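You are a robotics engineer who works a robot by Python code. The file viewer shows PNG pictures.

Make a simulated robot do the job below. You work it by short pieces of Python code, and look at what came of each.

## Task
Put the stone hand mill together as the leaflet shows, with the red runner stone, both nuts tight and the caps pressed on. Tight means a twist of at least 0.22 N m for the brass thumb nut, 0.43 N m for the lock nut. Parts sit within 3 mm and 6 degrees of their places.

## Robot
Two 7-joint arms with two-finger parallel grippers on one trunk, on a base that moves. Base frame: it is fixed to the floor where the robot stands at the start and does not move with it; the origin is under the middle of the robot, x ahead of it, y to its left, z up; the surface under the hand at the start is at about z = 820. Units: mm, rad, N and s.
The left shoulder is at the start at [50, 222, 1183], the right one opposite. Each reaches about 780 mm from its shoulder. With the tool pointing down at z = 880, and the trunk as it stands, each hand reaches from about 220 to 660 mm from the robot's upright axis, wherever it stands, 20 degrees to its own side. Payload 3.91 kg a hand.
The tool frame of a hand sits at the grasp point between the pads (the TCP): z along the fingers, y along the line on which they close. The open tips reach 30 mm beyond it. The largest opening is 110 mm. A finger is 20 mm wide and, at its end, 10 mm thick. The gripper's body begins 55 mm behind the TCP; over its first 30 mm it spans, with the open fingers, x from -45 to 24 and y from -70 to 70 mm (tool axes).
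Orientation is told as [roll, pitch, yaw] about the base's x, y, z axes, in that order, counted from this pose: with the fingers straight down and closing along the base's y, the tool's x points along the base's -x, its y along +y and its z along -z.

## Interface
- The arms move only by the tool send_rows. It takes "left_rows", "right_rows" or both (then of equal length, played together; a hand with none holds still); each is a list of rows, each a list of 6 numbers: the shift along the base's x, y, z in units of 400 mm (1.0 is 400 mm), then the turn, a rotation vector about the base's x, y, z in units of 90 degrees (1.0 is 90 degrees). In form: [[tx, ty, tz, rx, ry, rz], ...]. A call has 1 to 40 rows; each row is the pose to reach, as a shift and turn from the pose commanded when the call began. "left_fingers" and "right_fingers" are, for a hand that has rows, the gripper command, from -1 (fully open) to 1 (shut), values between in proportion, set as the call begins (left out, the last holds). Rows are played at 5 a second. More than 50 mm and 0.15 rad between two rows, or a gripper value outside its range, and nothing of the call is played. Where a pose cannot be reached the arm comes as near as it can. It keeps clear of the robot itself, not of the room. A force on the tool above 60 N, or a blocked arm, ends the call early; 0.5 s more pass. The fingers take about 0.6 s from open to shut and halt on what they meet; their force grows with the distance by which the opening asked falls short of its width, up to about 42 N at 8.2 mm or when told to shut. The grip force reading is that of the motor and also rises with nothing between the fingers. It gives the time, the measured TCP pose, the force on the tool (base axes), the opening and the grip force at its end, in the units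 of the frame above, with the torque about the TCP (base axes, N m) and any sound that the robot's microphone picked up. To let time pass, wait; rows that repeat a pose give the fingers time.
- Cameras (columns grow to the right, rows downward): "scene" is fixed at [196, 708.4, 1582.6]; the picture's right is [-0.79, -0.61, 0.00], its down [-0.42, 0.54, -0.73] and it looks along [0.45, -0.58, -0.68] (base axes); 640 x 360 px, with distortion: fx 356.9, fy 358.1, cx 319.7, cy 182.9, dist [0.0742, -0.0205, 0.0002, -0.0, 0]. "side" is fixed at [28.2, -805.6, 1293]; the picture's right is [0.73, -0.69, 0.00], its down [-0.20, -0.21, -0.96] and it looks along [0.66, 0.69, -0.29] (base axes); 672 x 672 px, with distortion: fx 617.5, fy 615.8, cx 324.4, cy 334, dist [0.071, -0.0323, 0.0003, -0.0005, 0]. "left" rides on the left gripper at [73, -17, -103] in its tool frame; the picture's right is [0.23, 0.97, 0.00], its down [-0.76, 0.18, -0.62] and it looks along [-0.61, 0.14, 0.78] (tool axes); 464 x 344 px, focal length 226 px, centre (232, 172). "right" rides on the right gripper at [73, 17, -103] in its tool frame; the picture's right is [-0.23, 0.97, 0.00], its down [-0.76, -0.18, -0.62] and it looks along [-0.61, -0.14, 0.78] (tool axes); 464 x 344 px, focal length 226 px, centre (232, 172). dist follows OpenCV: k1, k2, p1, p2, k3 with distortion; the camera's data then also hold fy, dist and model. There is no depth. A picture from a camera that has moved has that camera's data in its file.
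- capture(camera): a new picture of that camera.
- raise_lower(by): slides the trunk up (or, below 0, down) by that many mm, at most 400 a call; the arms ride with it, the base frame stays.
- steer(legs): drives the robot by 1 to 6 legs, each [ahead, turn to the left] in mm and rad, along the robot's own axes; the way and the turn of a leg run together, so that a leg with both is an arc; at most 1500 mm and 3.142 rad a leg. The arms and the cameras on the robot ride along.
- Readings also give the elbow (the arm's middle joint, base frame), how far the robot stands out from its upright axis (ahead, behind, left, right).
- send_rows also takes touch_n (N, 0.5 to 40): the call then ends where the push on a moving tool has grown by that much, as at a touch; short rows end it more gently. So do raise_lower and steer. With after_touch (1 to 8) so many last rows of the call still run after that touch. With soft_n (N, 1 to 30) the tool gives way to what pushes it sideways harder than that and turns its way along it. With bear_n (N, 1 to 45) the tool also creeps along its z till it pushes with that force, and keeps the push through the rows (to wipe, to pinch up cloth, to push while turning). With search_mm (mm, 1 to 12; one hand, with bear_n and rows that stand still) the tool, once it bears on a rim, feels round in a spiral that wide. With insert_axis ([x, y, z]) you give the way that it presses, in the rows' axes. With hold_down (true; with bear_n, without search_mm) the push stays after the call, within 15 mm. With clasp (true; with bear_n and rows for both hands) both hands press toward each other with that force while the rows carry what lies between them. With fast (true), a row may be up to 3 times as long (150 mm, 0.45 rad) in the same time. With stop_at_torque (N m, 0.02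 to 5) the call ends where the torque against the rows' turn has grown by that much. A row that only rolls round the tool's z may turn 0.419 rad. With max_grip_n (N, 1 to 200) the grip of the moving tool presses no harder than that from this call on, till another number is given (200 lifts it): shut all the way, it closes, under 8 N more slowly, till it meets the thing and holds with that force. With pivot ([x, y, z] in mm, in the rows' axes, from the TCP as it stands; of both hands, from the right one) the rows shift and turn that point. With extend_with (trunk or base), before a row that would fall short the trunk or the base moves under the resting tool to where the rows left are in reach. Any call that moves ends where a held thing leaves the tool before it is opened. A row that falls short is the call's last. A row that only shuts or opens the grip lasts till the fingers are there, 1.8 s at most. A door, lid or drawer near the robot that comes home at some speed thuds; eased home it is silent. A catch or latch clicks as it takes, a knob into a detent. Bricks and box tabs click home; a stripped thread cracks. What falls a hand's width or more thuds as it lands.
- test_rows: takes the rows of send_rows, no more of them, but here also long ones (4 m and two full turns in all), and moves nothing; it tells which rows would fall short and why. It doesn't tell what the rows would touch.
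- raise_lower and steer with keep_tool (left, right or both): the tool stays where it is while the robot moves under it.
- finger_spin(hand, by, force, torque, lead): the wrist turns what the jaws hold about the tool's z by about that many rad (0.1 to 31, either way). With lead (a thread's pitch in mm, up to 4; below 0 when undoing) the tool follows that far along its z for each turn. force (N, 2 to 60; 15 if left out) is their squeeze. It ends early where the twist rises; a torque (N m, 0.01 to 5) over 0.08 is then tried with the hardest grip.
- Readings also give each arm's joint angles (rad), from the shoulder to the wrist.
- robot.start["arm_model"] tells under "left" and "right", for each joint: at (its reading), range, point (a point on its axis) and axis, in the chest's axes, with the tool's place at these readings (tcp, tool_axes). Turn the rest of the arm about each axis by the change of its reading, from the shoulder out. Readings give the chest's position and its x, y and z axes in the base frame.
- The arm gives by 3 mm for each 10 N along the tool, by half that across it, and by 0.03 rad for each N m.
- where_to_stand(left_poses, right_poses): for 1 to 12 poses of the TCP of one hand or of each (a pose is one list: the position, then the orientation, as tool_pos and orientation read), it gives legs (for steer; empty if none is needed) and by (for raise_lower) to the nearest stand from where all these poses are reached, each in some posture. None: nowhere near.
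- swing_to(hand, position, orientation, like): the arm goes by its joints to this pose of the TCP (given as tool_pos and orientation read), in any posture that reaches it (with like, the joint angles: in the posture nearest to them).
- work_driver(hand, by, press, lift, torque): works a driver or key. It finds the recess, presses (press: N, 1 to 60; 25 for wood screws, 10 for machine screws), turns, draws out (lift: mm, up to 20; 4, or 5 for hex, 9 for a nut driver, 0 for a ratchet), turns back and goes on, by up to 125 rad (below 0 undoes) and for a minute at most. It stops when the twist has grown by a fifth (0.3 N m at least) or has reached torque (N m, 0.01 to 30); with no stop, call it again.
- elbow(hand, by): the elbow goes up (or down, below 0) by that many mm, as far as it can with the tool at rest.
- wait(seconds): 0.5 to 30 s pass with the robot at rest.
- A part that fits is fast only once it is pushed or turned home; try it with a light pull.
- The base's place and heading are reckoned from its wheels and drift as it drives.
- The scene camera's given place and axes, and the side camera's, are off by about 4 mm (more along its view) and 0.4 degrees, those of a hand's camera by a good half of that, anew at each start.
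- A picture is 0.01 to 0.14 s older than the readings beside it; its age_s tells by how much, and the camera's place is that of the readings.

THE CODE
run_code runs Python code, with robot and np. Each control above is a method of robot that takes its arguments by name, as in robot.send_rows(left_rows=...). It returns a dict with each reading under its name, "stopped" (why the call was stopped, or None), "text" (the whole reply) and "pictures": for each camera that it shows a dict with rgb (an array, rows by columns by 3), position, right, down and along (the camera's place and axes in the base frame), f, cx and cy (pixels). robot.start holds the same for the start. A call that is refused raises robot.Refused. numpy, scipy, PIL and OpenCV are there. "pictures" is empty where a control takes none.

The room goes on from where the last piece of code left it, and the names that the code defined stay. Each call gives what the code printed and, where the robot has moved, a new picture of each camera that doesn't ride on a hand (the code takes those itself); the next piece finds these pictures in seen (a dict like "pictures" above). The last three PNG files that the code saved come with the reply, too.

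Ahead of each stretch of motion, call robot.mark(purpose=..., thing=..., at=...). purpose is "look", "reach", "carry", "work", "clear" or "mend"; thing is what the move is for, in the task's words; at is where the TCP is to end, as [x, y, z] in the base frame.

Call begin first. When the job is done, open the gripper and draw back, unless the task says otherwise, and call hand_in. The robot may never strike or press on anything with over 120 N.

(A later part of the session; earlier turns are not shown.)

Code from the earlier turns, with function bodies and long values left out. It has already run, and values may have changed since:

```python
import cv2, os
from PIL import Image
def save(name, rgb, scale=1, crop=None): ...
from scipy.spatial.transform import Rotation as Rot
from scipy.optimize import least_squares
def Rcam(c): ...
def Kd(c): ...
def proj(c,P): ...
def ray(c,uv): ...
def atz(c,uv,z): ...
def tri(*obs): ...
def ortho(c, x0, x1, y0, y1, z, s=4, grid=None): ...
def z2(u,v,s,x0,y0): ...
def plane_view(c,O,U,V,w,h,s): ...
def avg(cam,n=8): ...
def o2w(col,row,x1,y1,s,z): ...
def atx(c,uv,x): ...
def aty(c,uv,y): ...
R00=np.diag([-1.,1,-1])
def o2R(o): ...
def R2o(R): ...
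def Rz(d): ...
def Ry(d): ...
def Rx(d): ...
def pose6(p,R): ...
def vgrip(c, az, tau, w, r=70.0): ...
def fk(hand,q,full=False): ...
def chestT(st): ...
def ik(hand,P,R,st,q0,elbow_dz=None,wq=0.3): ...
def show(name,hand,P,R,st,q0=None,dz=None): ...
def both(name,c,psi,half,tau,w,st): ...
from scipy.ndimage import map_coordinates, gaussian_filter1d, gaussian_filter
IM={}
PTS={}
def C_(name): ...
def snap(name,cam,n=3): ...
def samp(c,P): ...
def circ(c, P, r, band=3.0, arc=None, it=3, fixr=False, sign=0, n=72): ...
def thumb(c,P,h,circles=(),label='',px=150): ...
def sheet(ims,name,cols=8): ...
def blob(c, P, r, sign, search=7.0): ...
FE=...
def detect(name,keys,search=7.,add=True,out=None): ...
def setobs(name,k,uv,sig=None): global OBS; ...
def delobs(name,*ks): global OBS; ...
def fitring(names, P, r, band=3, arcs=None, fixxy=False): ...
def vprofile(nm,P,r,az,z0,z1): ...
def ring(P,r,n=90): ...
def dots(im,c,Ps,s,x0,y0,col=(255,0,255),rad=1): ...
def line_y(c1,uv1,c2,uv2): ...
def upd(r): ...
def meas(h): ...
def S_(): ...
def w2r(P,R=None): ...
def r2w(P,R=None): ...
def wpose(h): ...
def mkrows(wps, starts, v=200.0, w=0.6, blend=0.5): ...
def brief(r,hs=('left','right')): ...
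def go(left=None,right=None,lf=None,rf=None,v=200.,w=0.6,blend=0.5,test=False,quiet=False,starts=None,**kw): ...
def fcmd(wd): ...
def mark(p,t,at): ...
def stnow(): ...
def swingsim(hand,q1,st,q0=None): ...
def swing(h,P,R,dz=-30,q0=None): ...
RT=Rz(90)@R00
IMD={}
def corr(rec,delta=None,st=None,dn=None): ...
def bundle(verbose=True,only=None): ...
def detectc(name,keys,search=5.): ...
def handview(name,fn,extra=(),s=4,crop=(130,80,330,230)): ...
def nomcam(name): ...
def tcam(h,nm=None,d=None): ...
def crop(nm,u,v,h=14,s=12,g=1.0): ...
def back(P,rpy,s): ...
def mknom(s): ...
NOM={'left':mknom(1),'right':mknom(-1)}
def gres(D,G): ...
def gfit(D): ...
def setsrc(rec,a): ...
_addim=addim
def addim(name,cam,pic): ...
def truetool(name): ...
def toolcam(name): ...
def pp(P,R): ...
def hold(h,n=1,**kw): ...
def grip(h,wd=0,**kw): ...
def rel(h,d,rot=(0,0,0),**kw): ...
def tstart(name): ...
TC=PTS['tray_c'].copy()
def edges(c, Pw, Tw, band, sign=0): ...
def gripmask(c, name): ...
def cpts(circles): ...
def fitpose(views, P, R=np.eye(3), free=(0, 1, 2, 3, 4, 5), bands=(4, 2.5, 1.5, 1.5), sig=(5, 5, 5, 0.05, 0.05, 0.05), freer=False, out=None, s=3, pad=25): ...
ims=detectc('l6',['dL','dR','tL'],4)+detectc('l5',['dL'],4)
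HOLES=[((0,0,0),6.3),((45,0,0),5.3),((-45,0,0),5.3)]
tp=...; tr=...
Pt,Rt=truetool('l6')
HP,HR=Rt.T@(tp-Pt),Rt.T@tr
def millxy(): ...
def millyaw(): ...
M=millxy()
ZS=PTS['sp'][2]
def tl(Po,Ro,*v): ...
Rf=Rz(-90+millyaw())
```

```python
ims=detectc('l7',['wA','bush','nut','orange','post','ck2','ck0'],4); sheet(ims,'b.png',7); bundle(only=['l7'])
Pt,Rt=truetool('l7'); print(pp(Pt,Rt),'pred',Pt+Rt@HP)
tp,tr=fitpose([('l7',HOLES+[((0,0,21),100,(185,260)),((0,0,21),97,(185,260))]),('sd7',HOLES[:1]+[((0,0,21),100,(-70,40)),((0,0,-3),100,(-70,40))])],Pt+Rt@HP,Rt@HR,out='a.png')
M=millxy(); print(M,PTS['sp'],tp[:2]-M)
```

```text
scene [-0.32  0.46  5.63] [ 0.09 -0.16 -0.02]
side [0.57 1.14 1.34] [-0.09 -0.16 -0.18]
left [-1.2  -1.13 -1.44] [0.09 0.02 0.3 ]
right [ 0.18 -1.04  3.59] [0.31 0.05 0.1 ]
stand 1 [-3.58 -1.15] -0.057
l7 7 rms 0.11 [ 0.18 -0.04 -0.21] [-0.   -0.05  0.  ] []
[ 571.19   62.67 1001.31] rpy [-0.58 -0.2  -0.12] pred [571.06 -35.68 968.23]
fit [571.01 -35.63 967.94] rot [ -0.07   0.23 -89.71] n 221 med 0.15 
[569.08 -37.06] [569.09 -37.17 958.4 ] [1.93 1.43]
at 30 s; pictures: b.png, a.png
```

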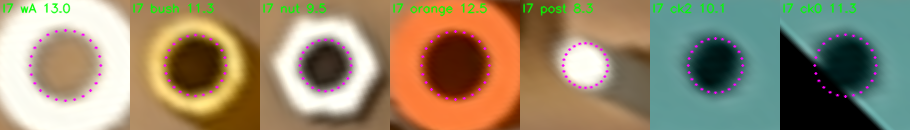

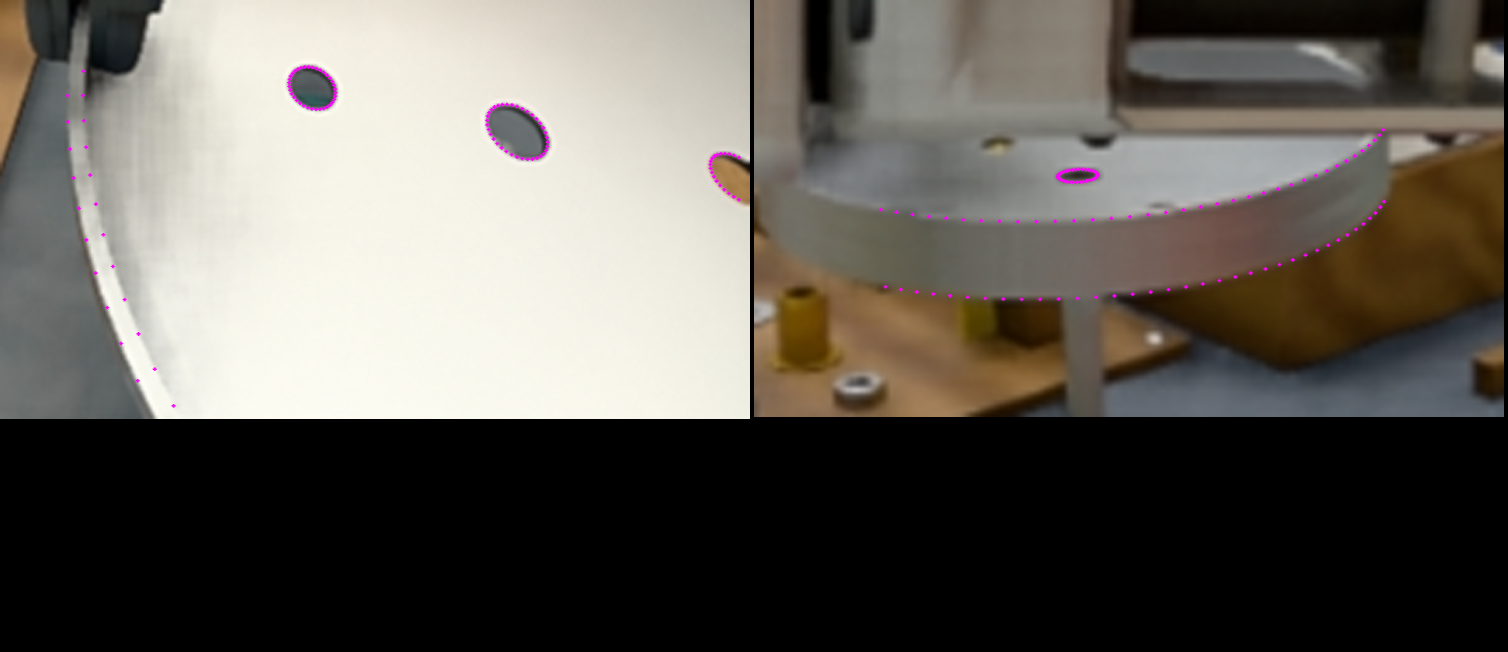

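```python
delobs('l7','ck0')
def pnp(name,keys,search=4,show=None,circle=True):
    # refine this picture's own pose against known points only
    c=C_(name); uv=[];ims=[]
    for k in keys:
        Q=blob(c,PTS[k],FE[k][1],FE[k][2],search); rr=FE[k][1]
        if circle:
            Q2,r2_,e=circ(c,Q,FE[k][1],2.,sign=-FE[k][2])
            if e<0.35 and np.linalg.norm(Q2-Q)<1.5: Q,rr=Q2,r2_
        uv.append(proj(c,Q)); ims.append(thumb(c,Q,max(12,FE[k][1]*2),[(Q,rr)],'%s %s %.1f'%(name,k,2*rr),130))
    Pw=np.array([PTS[k] for k in keys]); uv=np.array(uv); sN=np.array([.6,.6,.6,.0012,.0012,.0012])
    s=least_squares(lambda d:np.r_[((proj(corr(IM[name],dn=d),Pw)-uv)/0.25).ravel(),d/sN],np.zeros(6),x_scale=sN,loss='soft_l1',f_scale=2.)
    IMD[name]=s.x; print('pnp',name,s.x[:3],np.degrees(s.x[3:]),'res',np.linalg.norm(s.fun[:-6].reshape(-1,2),axis=1)*0.25)
    if show: sheet(ims,show,min(10,len(ims)))
    return ims
def objmove(h,Pnow,Rnow,Pto,Rto,name=None,**kw):
    # move the held thing from its measured pose to the wanted one
    Pt,Rt=wpose(h) if name is None else truetool(name); D=Rto@Rnow.T
    return go(**{h:[(np.array(Pto)+D@(Pt-Pnow),D@Rt)]},starts={h:w2r(Pt,Rt)},**kw)
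objmove('left',tp,tr,(M[0],M[1],963.5),Rf,'l7',v=15)
snap('l8','left'); snap('sd8','side'); pnp('l8',['wA','bush','nut','orange','post','ck2'])
Pt,Rt=truetool('l8'); print(pp(Pt,Rt),'pred',Pt+Rt@HP)
tp,tr=fitpose([('l8',HOLES+[((0,0,21),100,(185,260)),((0,0,21),97,(185,260))]),('sd8',HOLES[:1]+[((0,0,21),100,(-70,40)),((0,0,-3),100,(-70,40))])],Pt+Rt@HP,Rt@HR,out='a.png'); print(tp[:2]-M)
```

```text
left: W[567.82  60.74 997.2 ] rpy[-0.74 -0.06 -0.74] F[-0.9, 0.4, -3.2] T[0.35, -0.01, 0.01] open 3.0 gf 42.0 q[ 1.3   0.84 -1.23  1.99  1.46 -1.75  1.11] el[ 430.  313. 1132.]
  | left joints allow a turn about the tool's z of: [4.014, -1.92]
t 30.8 base [169.8, -124.2, -0.01] chest [168.9, -119.0, 1182.7]
pnp l8 [-0.    0.24  0.61] [0.04 0.01 0.03] res [0.19 0.07 0.2  0.11 0.35 0.08]
[569.55  60.95 996.64] rpy [-0.74 -0.08 -0.68] pred [568.39 -37.48 963.83]
fit [568.43 -37.51 963.3 ] rot [ -0.15   0.03 -90.31] n 221 med 0.11 
[-0.65 -0.46]
at 31 s; pictures: scene, side, a.png
```

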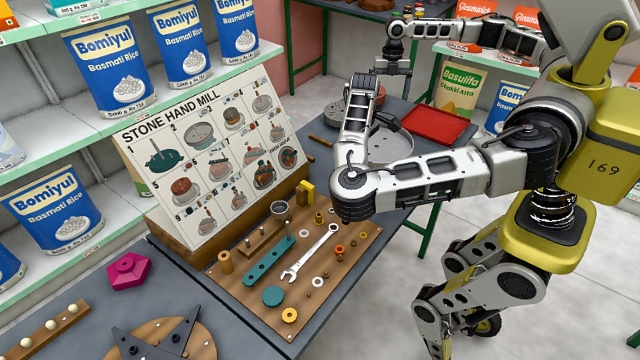

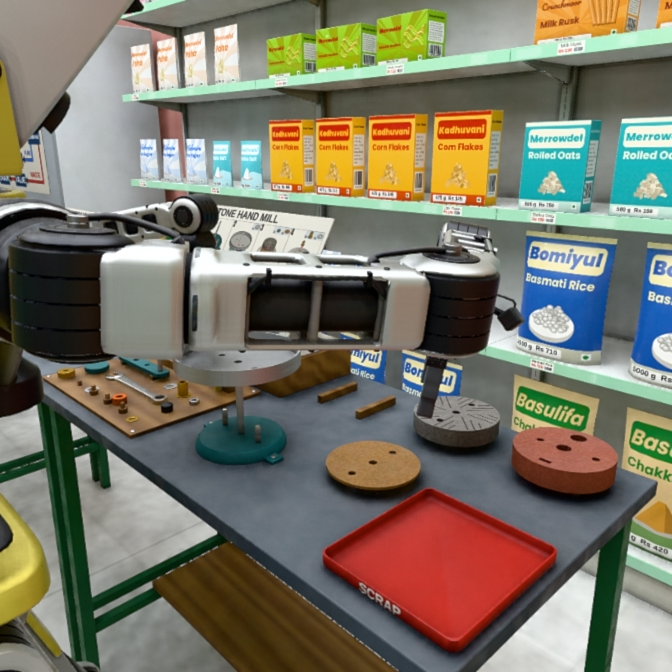

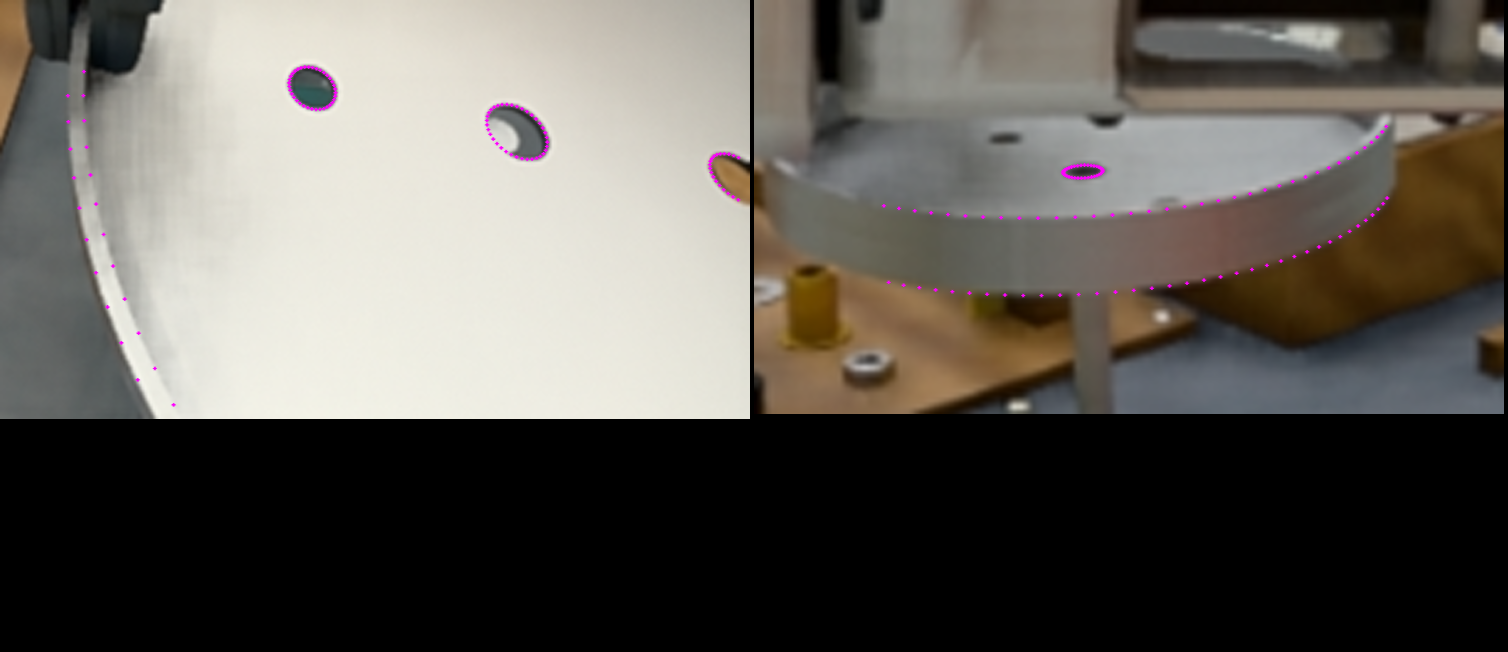

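```python
r=rel('left',(0.4,0.3,-9),v=7,touch_n=3.5)
if not r['stopped']:
    r=rel('left',(0,0,-82),v=25,touch_n=5)
snap('l9','left'); snap('sd9','side')
Pt,Rt=truetool('l9'); print(pp(Pt,Rt),'pred',Pt+Rt@HP)
save('a.png',np.rot90(IM['l9']['rgb'],2).copy(),2); save('b.png',IM['sd9']['rgb'],6,(150,340,330,480))
```

```text
left: W[570.02  60.64 987.1 ] rpy[-0.74  0.06 -0.74] F[0.2, 0.3, -2.8] T[0.36, 0.0, -0.01] open 3.0 gf 42.7 q[ 1.28  0.84 -1.24  1.99  1.44 -1.74  1.1 ] el[ 425.  308. 1128.]
  | left joints allow a turn about the tool's z of: [4.014, -1.92]
t 33.0 base [169.8, -124.2, -0.01] chest [168.9, -119.0, 1182.7]
left: W[568.32  61.64 905.  ] rpy[-0.74 -0.06 -0.86] F[-0.1, -0.5, -3.8] T[0.31, -0.01, -0.01] open 3.0 gf 42.4 q[ 1.16  0.84 -1.36  1.94  1.29 -1.57  1.07] el[ 414.  312. 1099.]
  | left joints allow a turn about the tool's z of: [4.014, -1.92]
t 37.2 base [169.8, -124.2, -0.01] chest [169.1, -118.2, 1178.7]
[569.2   62.22 905.1 ] rpy [-0.75  0.   -0.77] pred [567.84 -36.22 872.32]
at 37 s; pictures: scene, side, a.png, b.png
```

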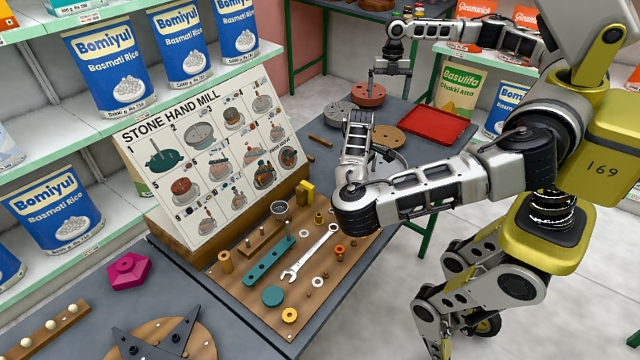

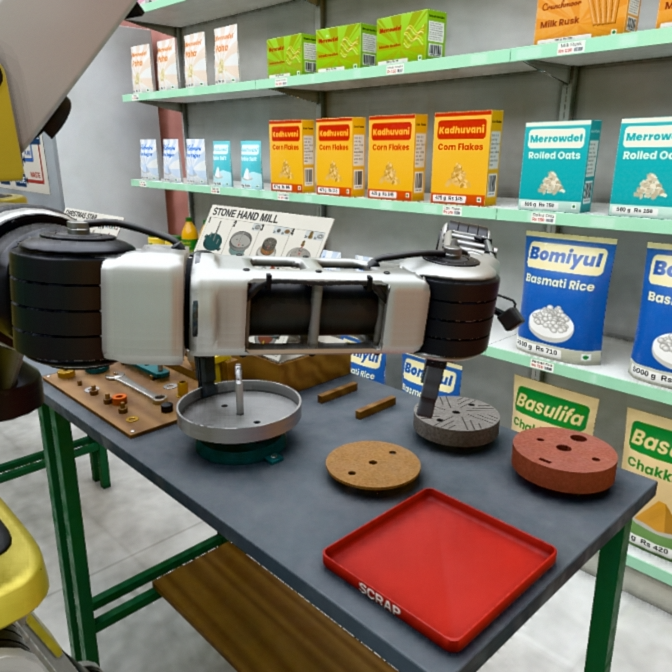

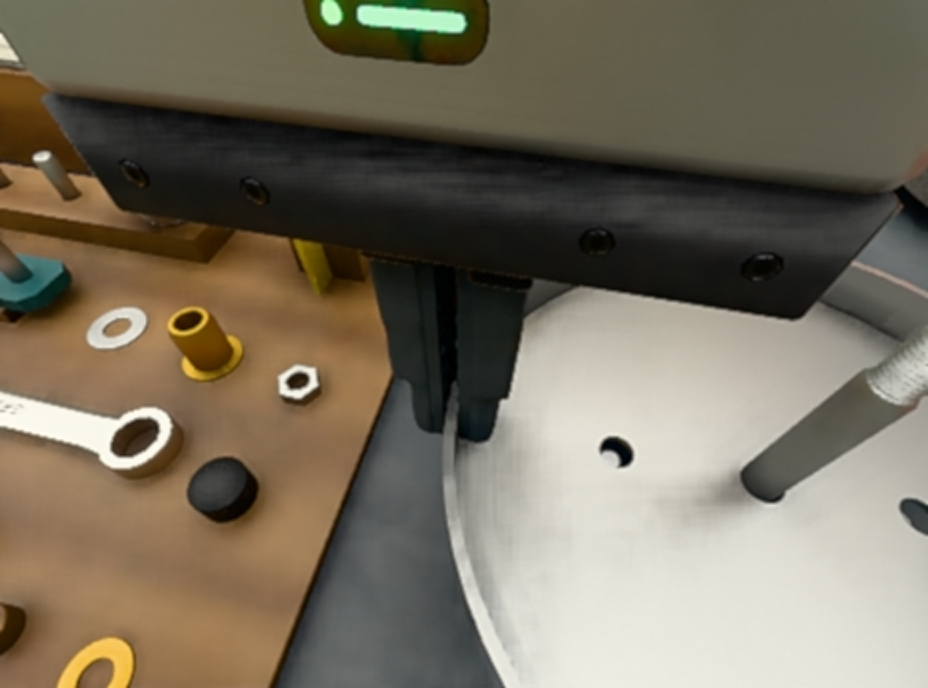

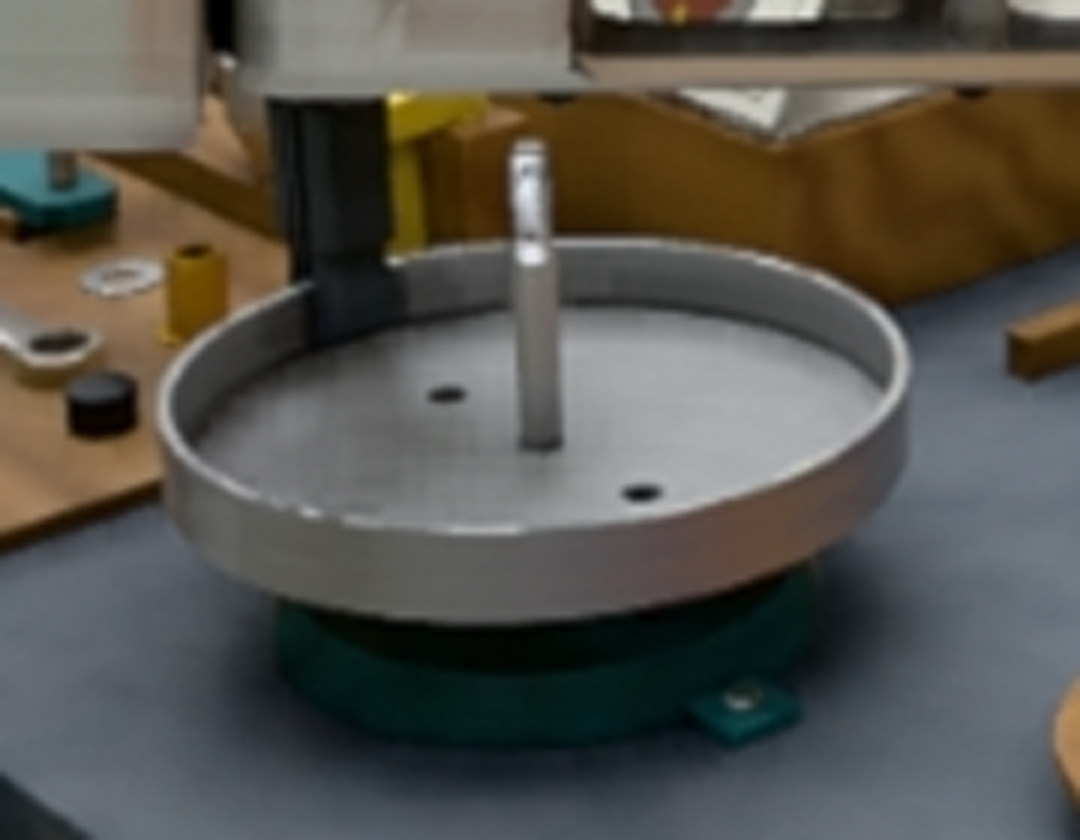

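```python
pnp('l9',['wA','bush','nut']); Pt,Rt=truetool('l9')
tp,tr=fitpose([('l9',HOLES[1:]+[((0,0,21),100,(185,260)),((0,0,21),97,(185,260))]),('sd9',HOLES[1:]+[((0,0,21),100,(-70,140)),((0,0,-3),100,(-70,40))])],Pt+Rt@HP,Rt@HR); print(tp[:2]-M)
r=objmove('left',tp,tr,(M[0],M[1],862),Rf,'l9',v=8,touch_n=3.5)
if not r['stopped']:
    P,R=wpose('left')
    r=go(left=[(P+[0,0,-17],R,22),(P+[0,0,-24],R,5)],touch_n=3.0)
snap('l10','left'); snap('sd10','side')
Pt,Rt=truetool('l10'); print(pp(Pt,Rt),'pred',Pt+Rt@HP)
save('a.png',np.rot90(IM['l10']['rgb'],2).copy(),2); save('b.png',IM['sd10']['rgb'],6,(150,340,330,480))
```

```text
pnp l9 [-0.7   1.03 -0.2 ] [ 0.04 -0.01  0.  ] res [0.32 0.1  0.33]
fit [569.04 -36.85 872.73] rot [  0.22  -0.06 -90.34] n 254 med 0.12 
[-0.04  0.2 ]
STOPPED: stopped in row 8 (left hand): the force on the tool changed by as much as was asked; the commanded pose now lies on the row's line, as far along as the tool got
left: W[568.52  60.94 896.9 ] rpy[-0.8   0.   -0.57] F[-0.2, -0.3, -3.9] T[0.34, 0.03, -0.03] open 3.0 gf 41.7 q[ 1.15  0.84 -1.36  1.93  1.28 -1.55  1.06] el[ 418.  310. 1097.]
  | left joints allow a turn about the tool's z of: [4.014, -1.92]
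  | stopped in row 8 (left hand): the force on the tool changed by as much as was asked; the commanded pose now lies on the row's line, as far along as the tool got
t 39.4 base [169.8, -124.3, -0.01] chest [169.1, -118.2, 1178.7]
[569.8   60.33 897.44] rpy [-0.83 -0.01 -0.55] pred [568.83 -38.15 864.79]
at 39 s; pictures: scene, side, a.png, b.png
```

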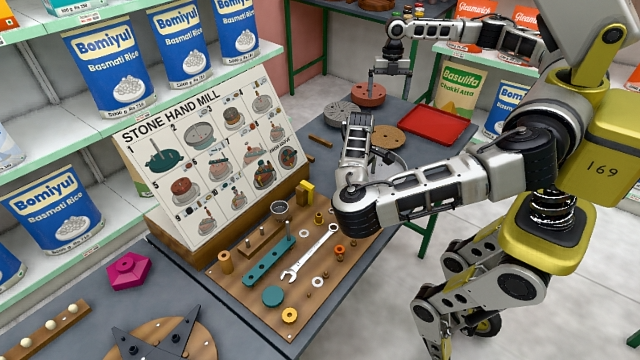

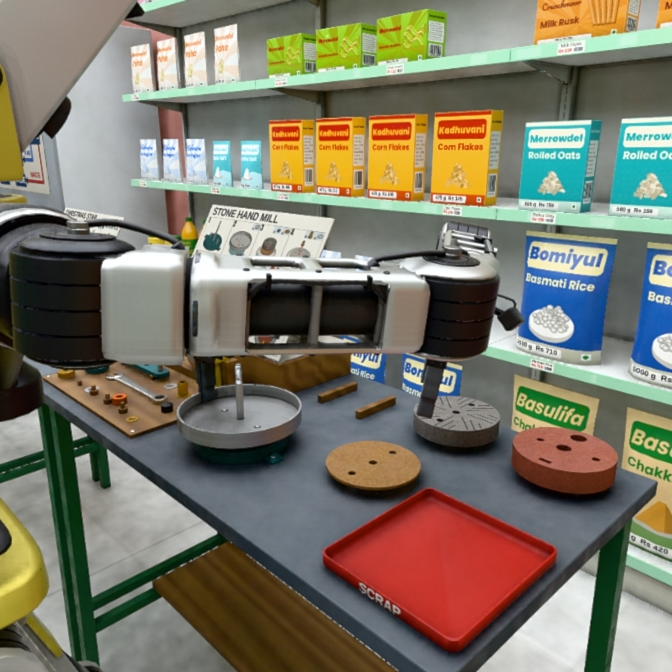

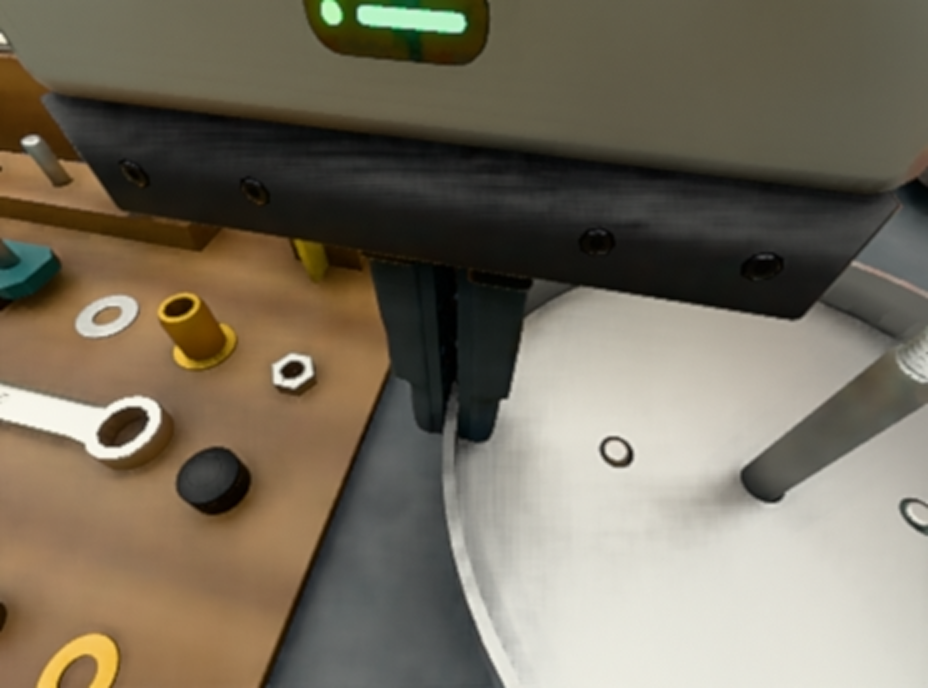

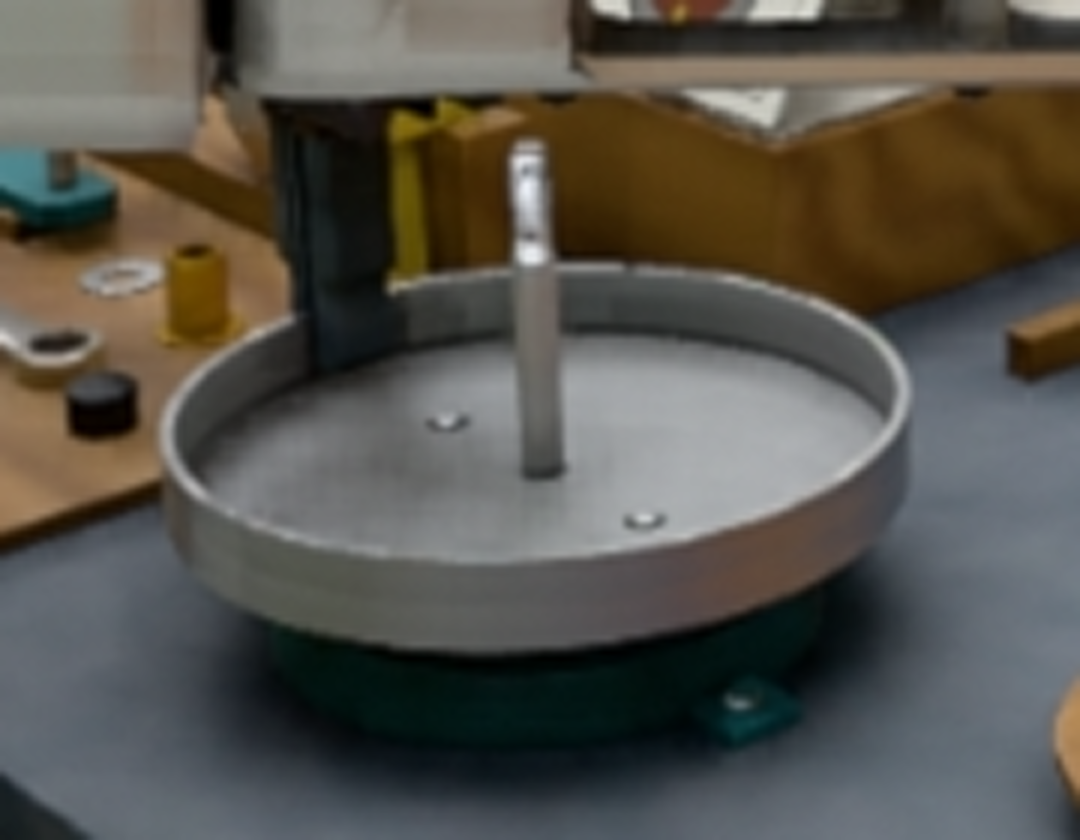

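```python
P,R=wpose('left')
r=go(left=[(P+[0,0.2,-20],R,22),(P+[0,0.2,-27],R,5)],touch_n=5.0)
snap('l10','left'); snap('sd10','side')
Pt,Rt=truetool('l10'); print(pp(Pt,Rt),'pred',Pt+Rt@HP)
save('b.png',IM['sd10']['rgb'],6,(150,340,330,480))
```

```text
STOPPED: stopped in row 4 (left hand): the force on the tool changed by as much as was asked; the commanded pose now lies on the row's line, as far along as the tool got
left: W[567.92  61.24 895.2 ] rpy[-0.8   0.   -0.57] F[-0.2, 0.5, -3.9] T[0.38, 0.04, -0.01] open 3.0 gf 41.4 q[ 1.14  0.84 -1.36  1.93  1.27 -1.54  1.06] el[ 418.  309. 1093.]
  | left joints allow a turn about the tool's z of: [4.014, -1.92]
  | stopped in row 4 (left hand): the force on the tool changed by as much as was asked; the commanded pose now lies on the row's line, as far along as the tool got
t 40.8 base [169.8, -124.3, -0.01] chest [169.1, -118.2, 1178.7]
[569.07  61.48 894.54] rpy [-0.82  0.03 -0.55] pred [568.06 -37.   861.87]
at 41 s; pictures: scene, side, b.png
```

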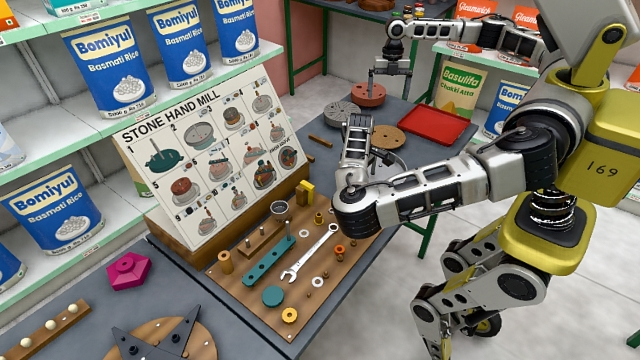

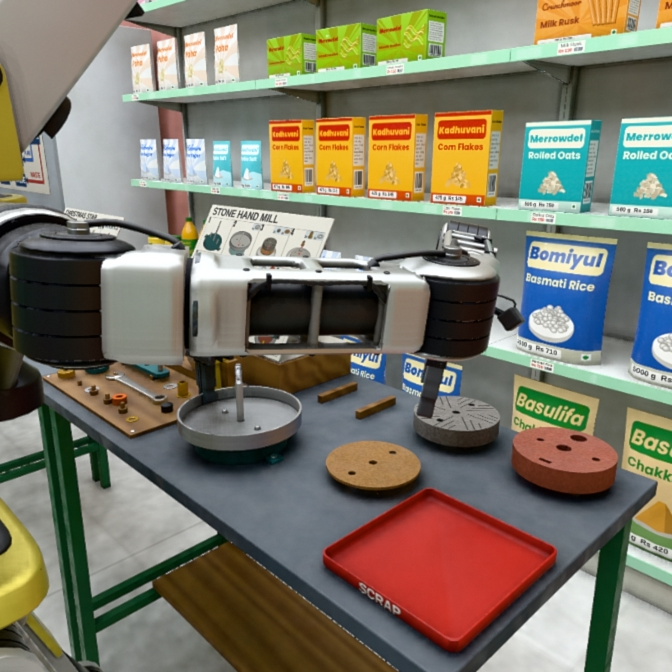

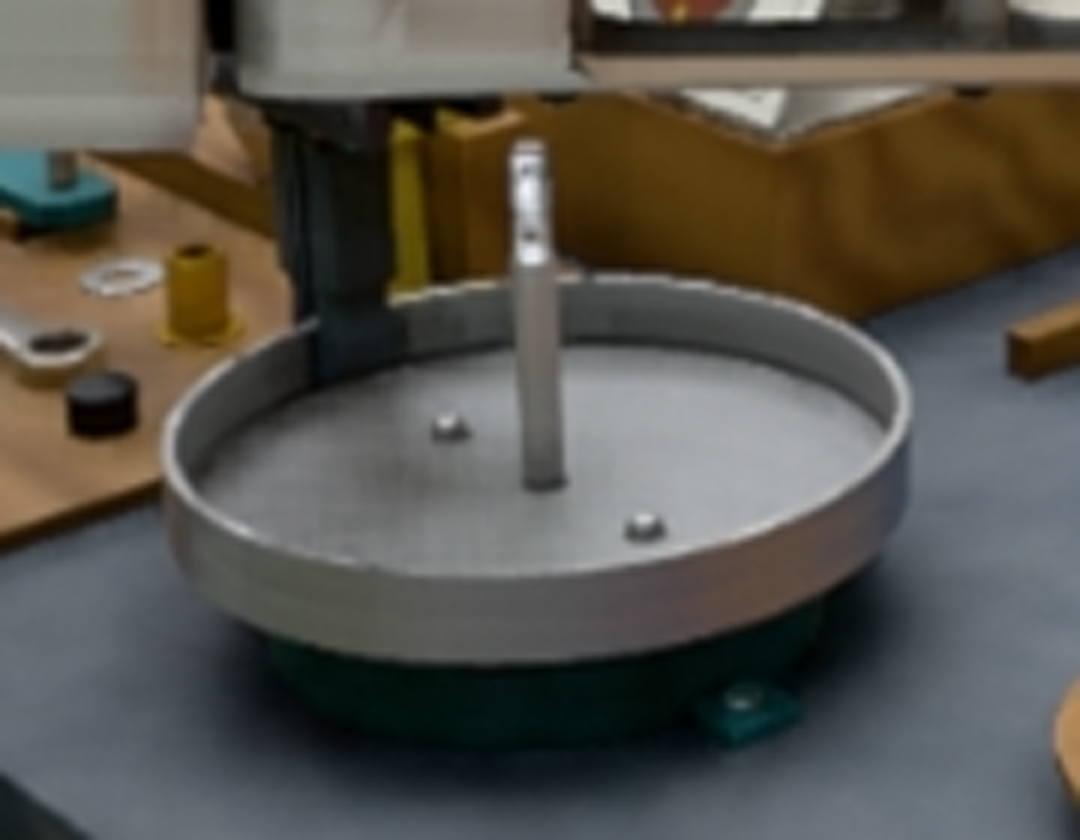

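```python
P,R=wpose('left')
r=go(left=[(P+[0.3,0,-17],R,12),(P+[0.3,0,-22.5],R,5)],touch_n=11.0)
snap('l10','left'); snap('sd10','side')
Pt,Rt=truetool('l10'); print(pp(Pt,Rt),'pred',Pt+Rt@HP)
save('b.png',IM['sd10']['rgb'],6,(150,340,330,480))
```

```text
left: W[569.02  61.44 873.9 ] rpy[-0.8  -0.11 -0.46] F[-1.1, 3.9, 4.3] T[0.36, 0.05, -0.01] open 3.0 gf 42.0 q[ 1.1   0.83 -1.38  1.91  1.23 -1.51  1.06] el[ 417.  306. 1084.]
  | left joints allow a turn about the tool's z of: [4.014, -2.269]
t 44.1 base [169.8, -124.2, -0.01] chest [168.6, -118.0, 1178.8]
[569.59  61.36 874.4 ] rpy [-0.73 -0.09 -0.45] pred [568.82 -37.07 841.57]
at 44 s; pictures: scene, side, b.png
```

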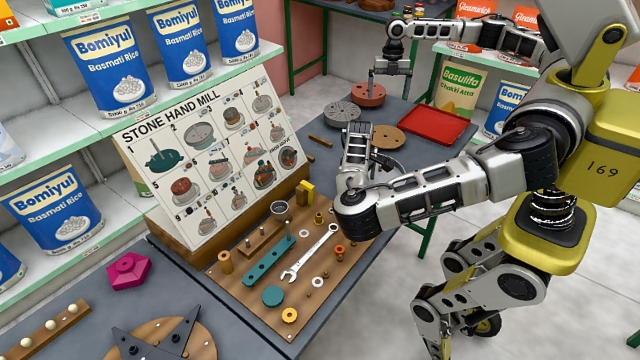

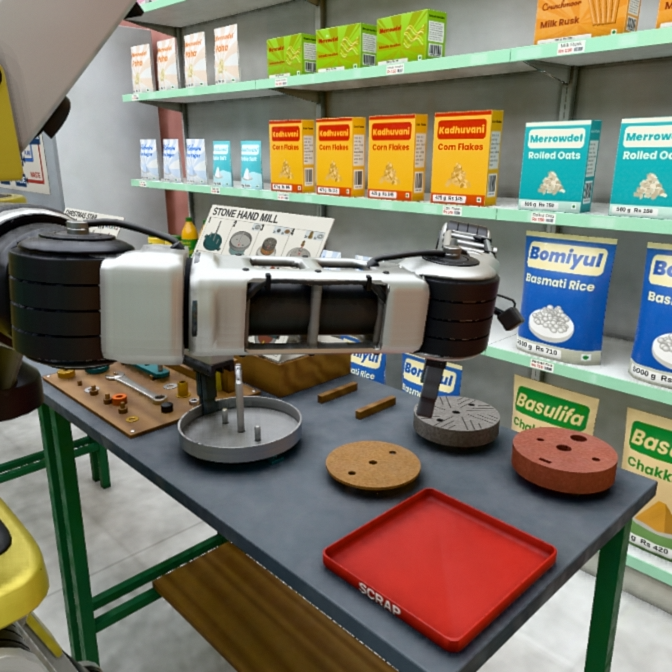

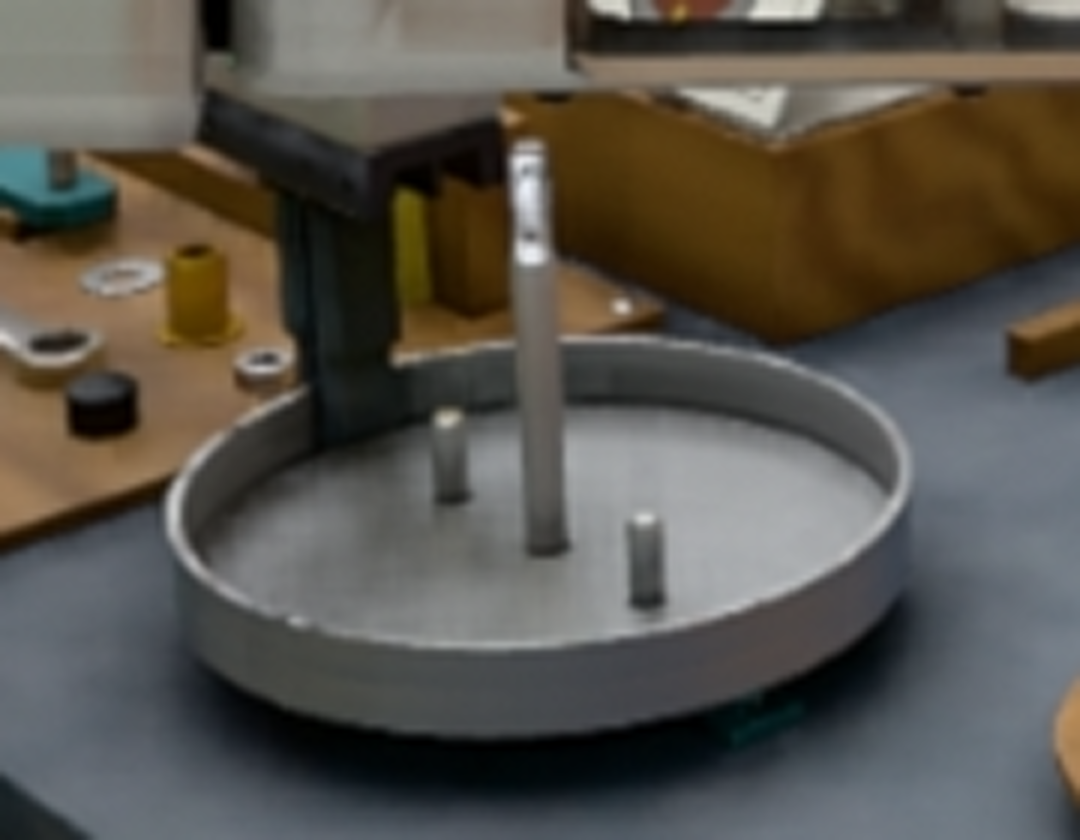

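```python
def vgrip(c,az,tau,w,r=70.,out=0.):
    R=Rz(az-180)@Ry(-tau)@R00; u=np.array([np.cos(np.radians(az)),np.sin(np.radians(az)),0])
    con=np.array(c,float)+(np.sqrt(r*r-(w/2+0.6)**2)+out)*u
    return con-R@np.array([-9.8,0,29.5]),R
mark('clear','flour tray',(569,61,1000))
grip('left',30)
CK=PTS['cork_c'].copy(); print(CK,PTS['cork_f'],PTS['cork_n'])
cz=CK[2]-4-3.5
pl=lambda dz,out: vgrip((CK[0],CK[1],cz+dz),125,7,60,out=out); pr=lambda dz,out: vgrip((CK[0],CK[1],cz+dz),305,7,60,out=out)
P,R=wpose('left'); Pr,Rr=wpose('right')
L=[(P+[0,3,45],R,100),(P+[5,-10,150],Rz(-8)@R),(pl(190,10)[0]+[-5,40,0],pl(0,0)[1]),pl(110,10),pl(28,10)+(120,)]
Rw=[(Pr,Rr),(Pr,Rr),(Pr,Rr),pr(100,10),pr(28,10)+(120,)]
go(left=L,right=Rw,test=True)
mark('reach','cork pad',pl(28,10)[0])
go(left=L,right=Rw,lf=fcmd(60) if False else None,rf=fcmd(60),v=200,w=0.7)
snap('l11','left'); snap('r11','right'); snap('sd11','side')
save('a.png',np.hstack([np.rot90(IM['l11']['rgb'],2),np.rot90(IM['r11']['rgb'],2)]).copy(),1.6)
```

```text
left: W[569.22  61.54 874.  ] rpy[-0.92  0.   -0.46] F[-0.5, 0.2, 0.2] T[-0.02, 0.01, 0.0] open 29.9 gf 0.0 q[ 1.1   0.83 -1.38  1.91  1.23 -1.51  1.05] el[ 418.  308. 1087.]
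  | left_mean force: [0.12, 0.14, -0.84]
  | right_mean force: [-0.24, 0.16, 0.05]
  | left joints allow a turn about the tool's z of: [4.014, -2.269]
t 45.5 base [169.8, -124.2, -0.01] chest [168.9, -118.2, 1178.7]
[ 648.97 -256.93  840.54] [ 693.89 -256.97  840.58] [ 604.   -256.87  840.52]
20 rows: every row is in reach
left: W[ 598.47 -186.49  884.9 ] rpy[  0.11  -6.99 -55.06] F[0.7, -0.1, 0.3] T[0.03, 0.02, 0.0] open 29.9 gf 0.0 q[ 1.25  0.1  -1.53  1.43  1.21 -1.42  0.38] el[ 504.  112. 1091.]
right: W[ 696.53 -328.99  888.  ] rpy[  0.06  -7.22 125.02] F[0.1, 0.6, 0.6] T[0.02, 0.0, 0.01] open 59.8 gf 0.1 q[ 1.32  0.57 -1.49  1.17  1.52 -1.44 -1.61] el[ 470. -486. 1118.]
  | left joints allow a turn about the tool's z of: [3.316, -3.316]
  | right joints allow a turn about the tool's z of: [4.538, -1.396]
t 49.7 base [169.8, -124.2, -0.01] chest [168.2, -118.1, 1182.7]
at 50 s; pictures: scene, side, a.png
```

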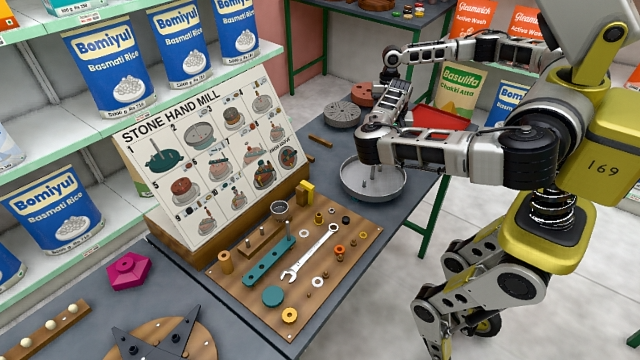

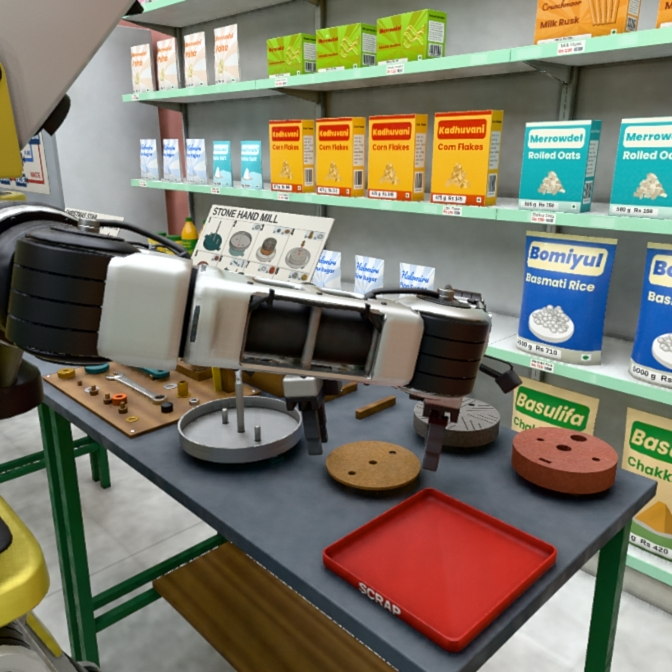

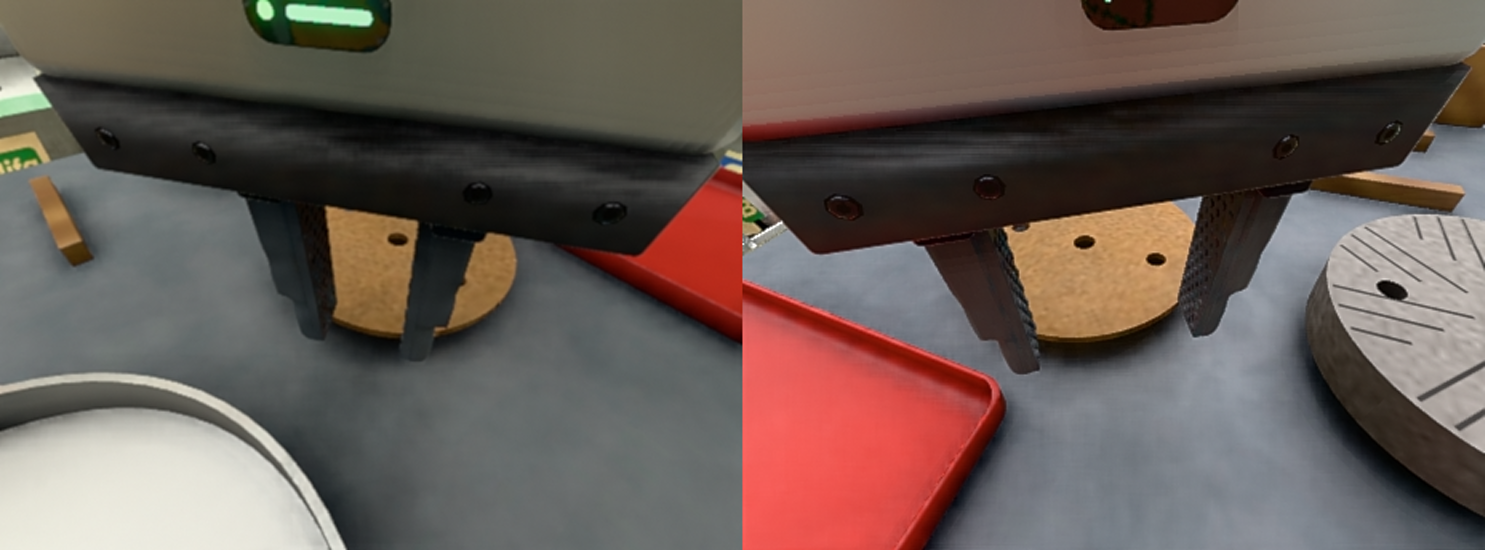

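```python
CORK=[((0,0,0),6.6),((45,0,0),5.6),((-45,0,0),5.6),((0,0,0),70)]
ims=detectc('r11',['cork_c','cork_f','bed_n'],4)+detectc('l11',['cork_c'],4); bundle(only=['r11','l11'])
print(pp(*truetool('l11')),pp(*truetool('r11')))
print(tri((C_('sd0'),z2(450,418,3,280,350)),(C_('r1'),(463-656/2+0.25,343-492/2+0.25))))
out=[]
for nm in('r11','r2'):
    im=ortho(C_(nm),590,750,-400,-240,836,4,10)
    for az,w,col in((305,60,(255,255,0)),(318,44,(0,255,0))):
        P,R=vgrip((CK[0],CK[1],cz),az,7,w,out=5)
        for sg in(-1,1):
            q=np.array([P+R@np.array([x,sg*(w/2+y),25]) for x,y in((-10,0),(10,0),(10,12),(-10,12))]); cv2.polylines(im,[np.c_[(-240-q[:,1])*4,(750-q[:,0])*4].astype(np.int32)],True,col,1)
    out.append(im)
Image.fromarray(np.hstack(out)).save('a.png')
```

```text
scene [-0.35  0.18  5.4 ] [ 0.1  -0.17 -0.03]
side [0.33 1.1  1.12] [-0.09 -0.17 -0.19]
left [-1.14 -1.13 -1.67] [0.09 0.02 0.28]
right [ 0.18 -1.03  3.36] [0.3  0.07 0.08]
stand 1 [-3.52 -1.2 ] -0.046
r11 3 rms 0.07 [-0.45 -0.09 -0.21] [-0.01  0.04 -0.  ] []
l11 1 rms 0.03 [0.06 0.01 0.  ] [ 0.   -0.01  0.  ] []
[ 599.22 -186.79  885.89] rpy [  0.12  -7.01 -55.05] [ 697.57 -328.6   888.1 ] rpy [  0.04  -7.18 125.04]
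(array([ 655.26, -356.06,  835.51]), [array([-0.7,  0.4]), array([-0.2,  0.6])])
at 50 s; pictures: a.png
```

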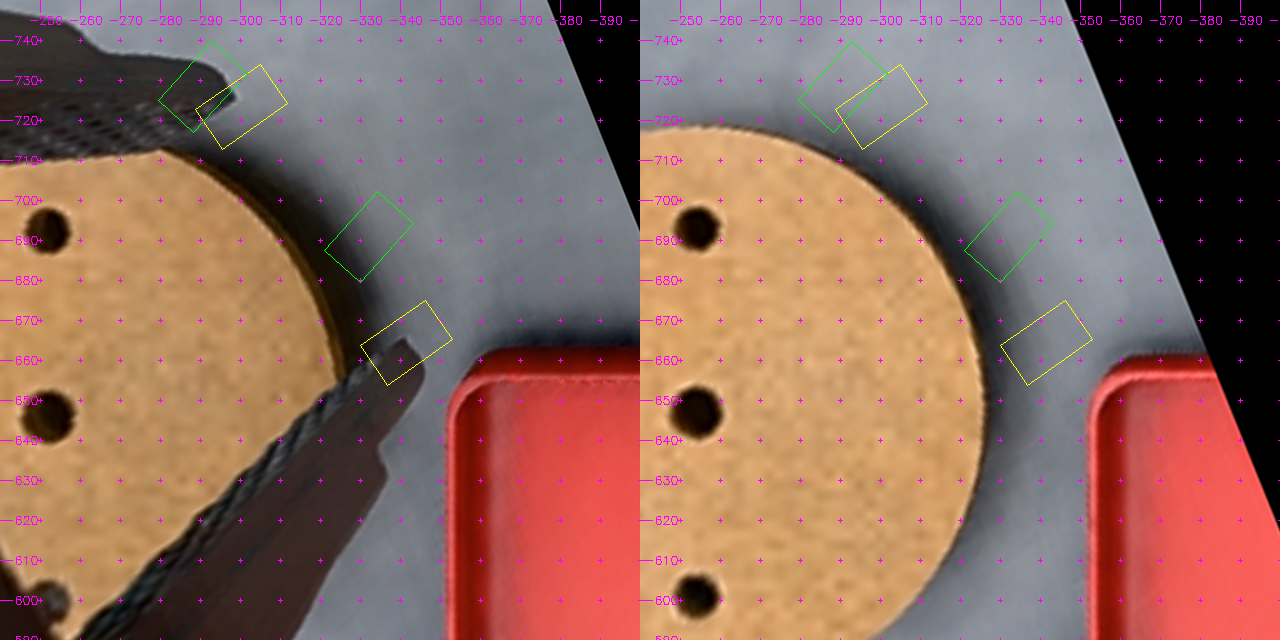

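```python
CK=PTS['cork_c'].copy(); cz=CK[2]-4-3.5
pl=lambda dz,out: vgrip((CK[0],CK[1],cz+dz),130,7,60,out=out); pr=lambda dz,out: vgrip((CK[0],CK[1],cz+dz),310,7,60,out=out)
mark('reach','cork pad',pl(0,0)[0])
go(left=[pl(14,6),pl(0,4)],right=[pr(14,6),pr(0,4)],lf=fcmd(60),v=35,starts={**tstart('l11'),**tstart('r11')})
print(pl(0,4)[0],pr(0,4)[0])
Z6=[[0.]*6]
def pivot_of(Pw): return [float(v) for v in w2r(Pw)-meas('right')[0]]
r=upd(robot.send_rows(left_rows=Z6*6,right_rows=Z6*6,bear_n=8,clasp=True,pivot=pivot_of(CK))); brief(r)
snap('l12','left'); snap('r12','right'); snap('sd12','side')
save('a.png',np.hstack([np.rot90(IM['l12']['rgb'],2),np.rot90(IM['r12']['rgb'],2)]).copy(),1.6); save('b.png',IM['sd12']['rgb'],6,(290,400,460,510))
```

```text
left: W[ 597.05 -195.53  861.7 ] rpy[  0.06  -6.99 -50.35] F[0.0, 0.2, -1.6] T[0.0, 0.0, -0.01] open 60.2 gf 0.0 q[ 1.21  0.06 -1.55  1.38  1.16 -1.39  0.46] el[ 500.   98. 1078.]
right: W[ 700.95 -316.81  861.  ] rpy[  0.17  -6.82 129.9 ] F[0.6, -0.4, 0.7] T[0.02, 0.01, -0.04] open 59.8 gf 0.1 q[ 1.28  0.51 -1.51  1.1   1.5  -1.4  -1.7 ] el[ 474. -475. 1105.]
  | left joints allow a turn about the tool's z of: [3.491, -3.142]
  | right joints allow a turn about the tool's z of: [4.712, -1.222]
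t 51.5 base [169.8, -124.2, -0.01] chest [168.2, -118.1, 1182.7]
[ 597.08 -195.58  861.27] [ 700.28 -318.57  861.27]
left: W[ 600.35 -198.53  860.5 ] rpy[  0.23  -6.42 -50.24] F[-4.3, 7.0, 1.7] T[0.16, 0.11, 0.03] open 60.3 gf 1.4 q[ 1.21  0.04 -1.55  1.34  1.17 -1.4   0.45] el[ 498.   91. 1076.]
right: W[ 696.56 -314.41  861.3 ] rpy[  0.29  -6.19 130.07] F[4.8, -6.4, -0.6] T[-0.21, -0.12, 0.17] open 59.8 gf 0.6 q[ 1.28  0.52 -1.51  1.13  1.48 -1.4  -1.68] el[ 471. -476. 1108.]
  | left_mean force: [-2.88, 4.16, 1.21]
  | right_mean force: [2.34, -4.72, 0.17]
  | left joints allow a turn about the tool's z of: [3.491, -3.142]
  | right joints allow a turn about the tool's z of: [4.712, -1.222]
t 53.0 base [169.8, -124.2, -0.01] chest [168.0, -118.1, 1182.7]
at 53 s; pictures: scene, side, a.png, b.png
```

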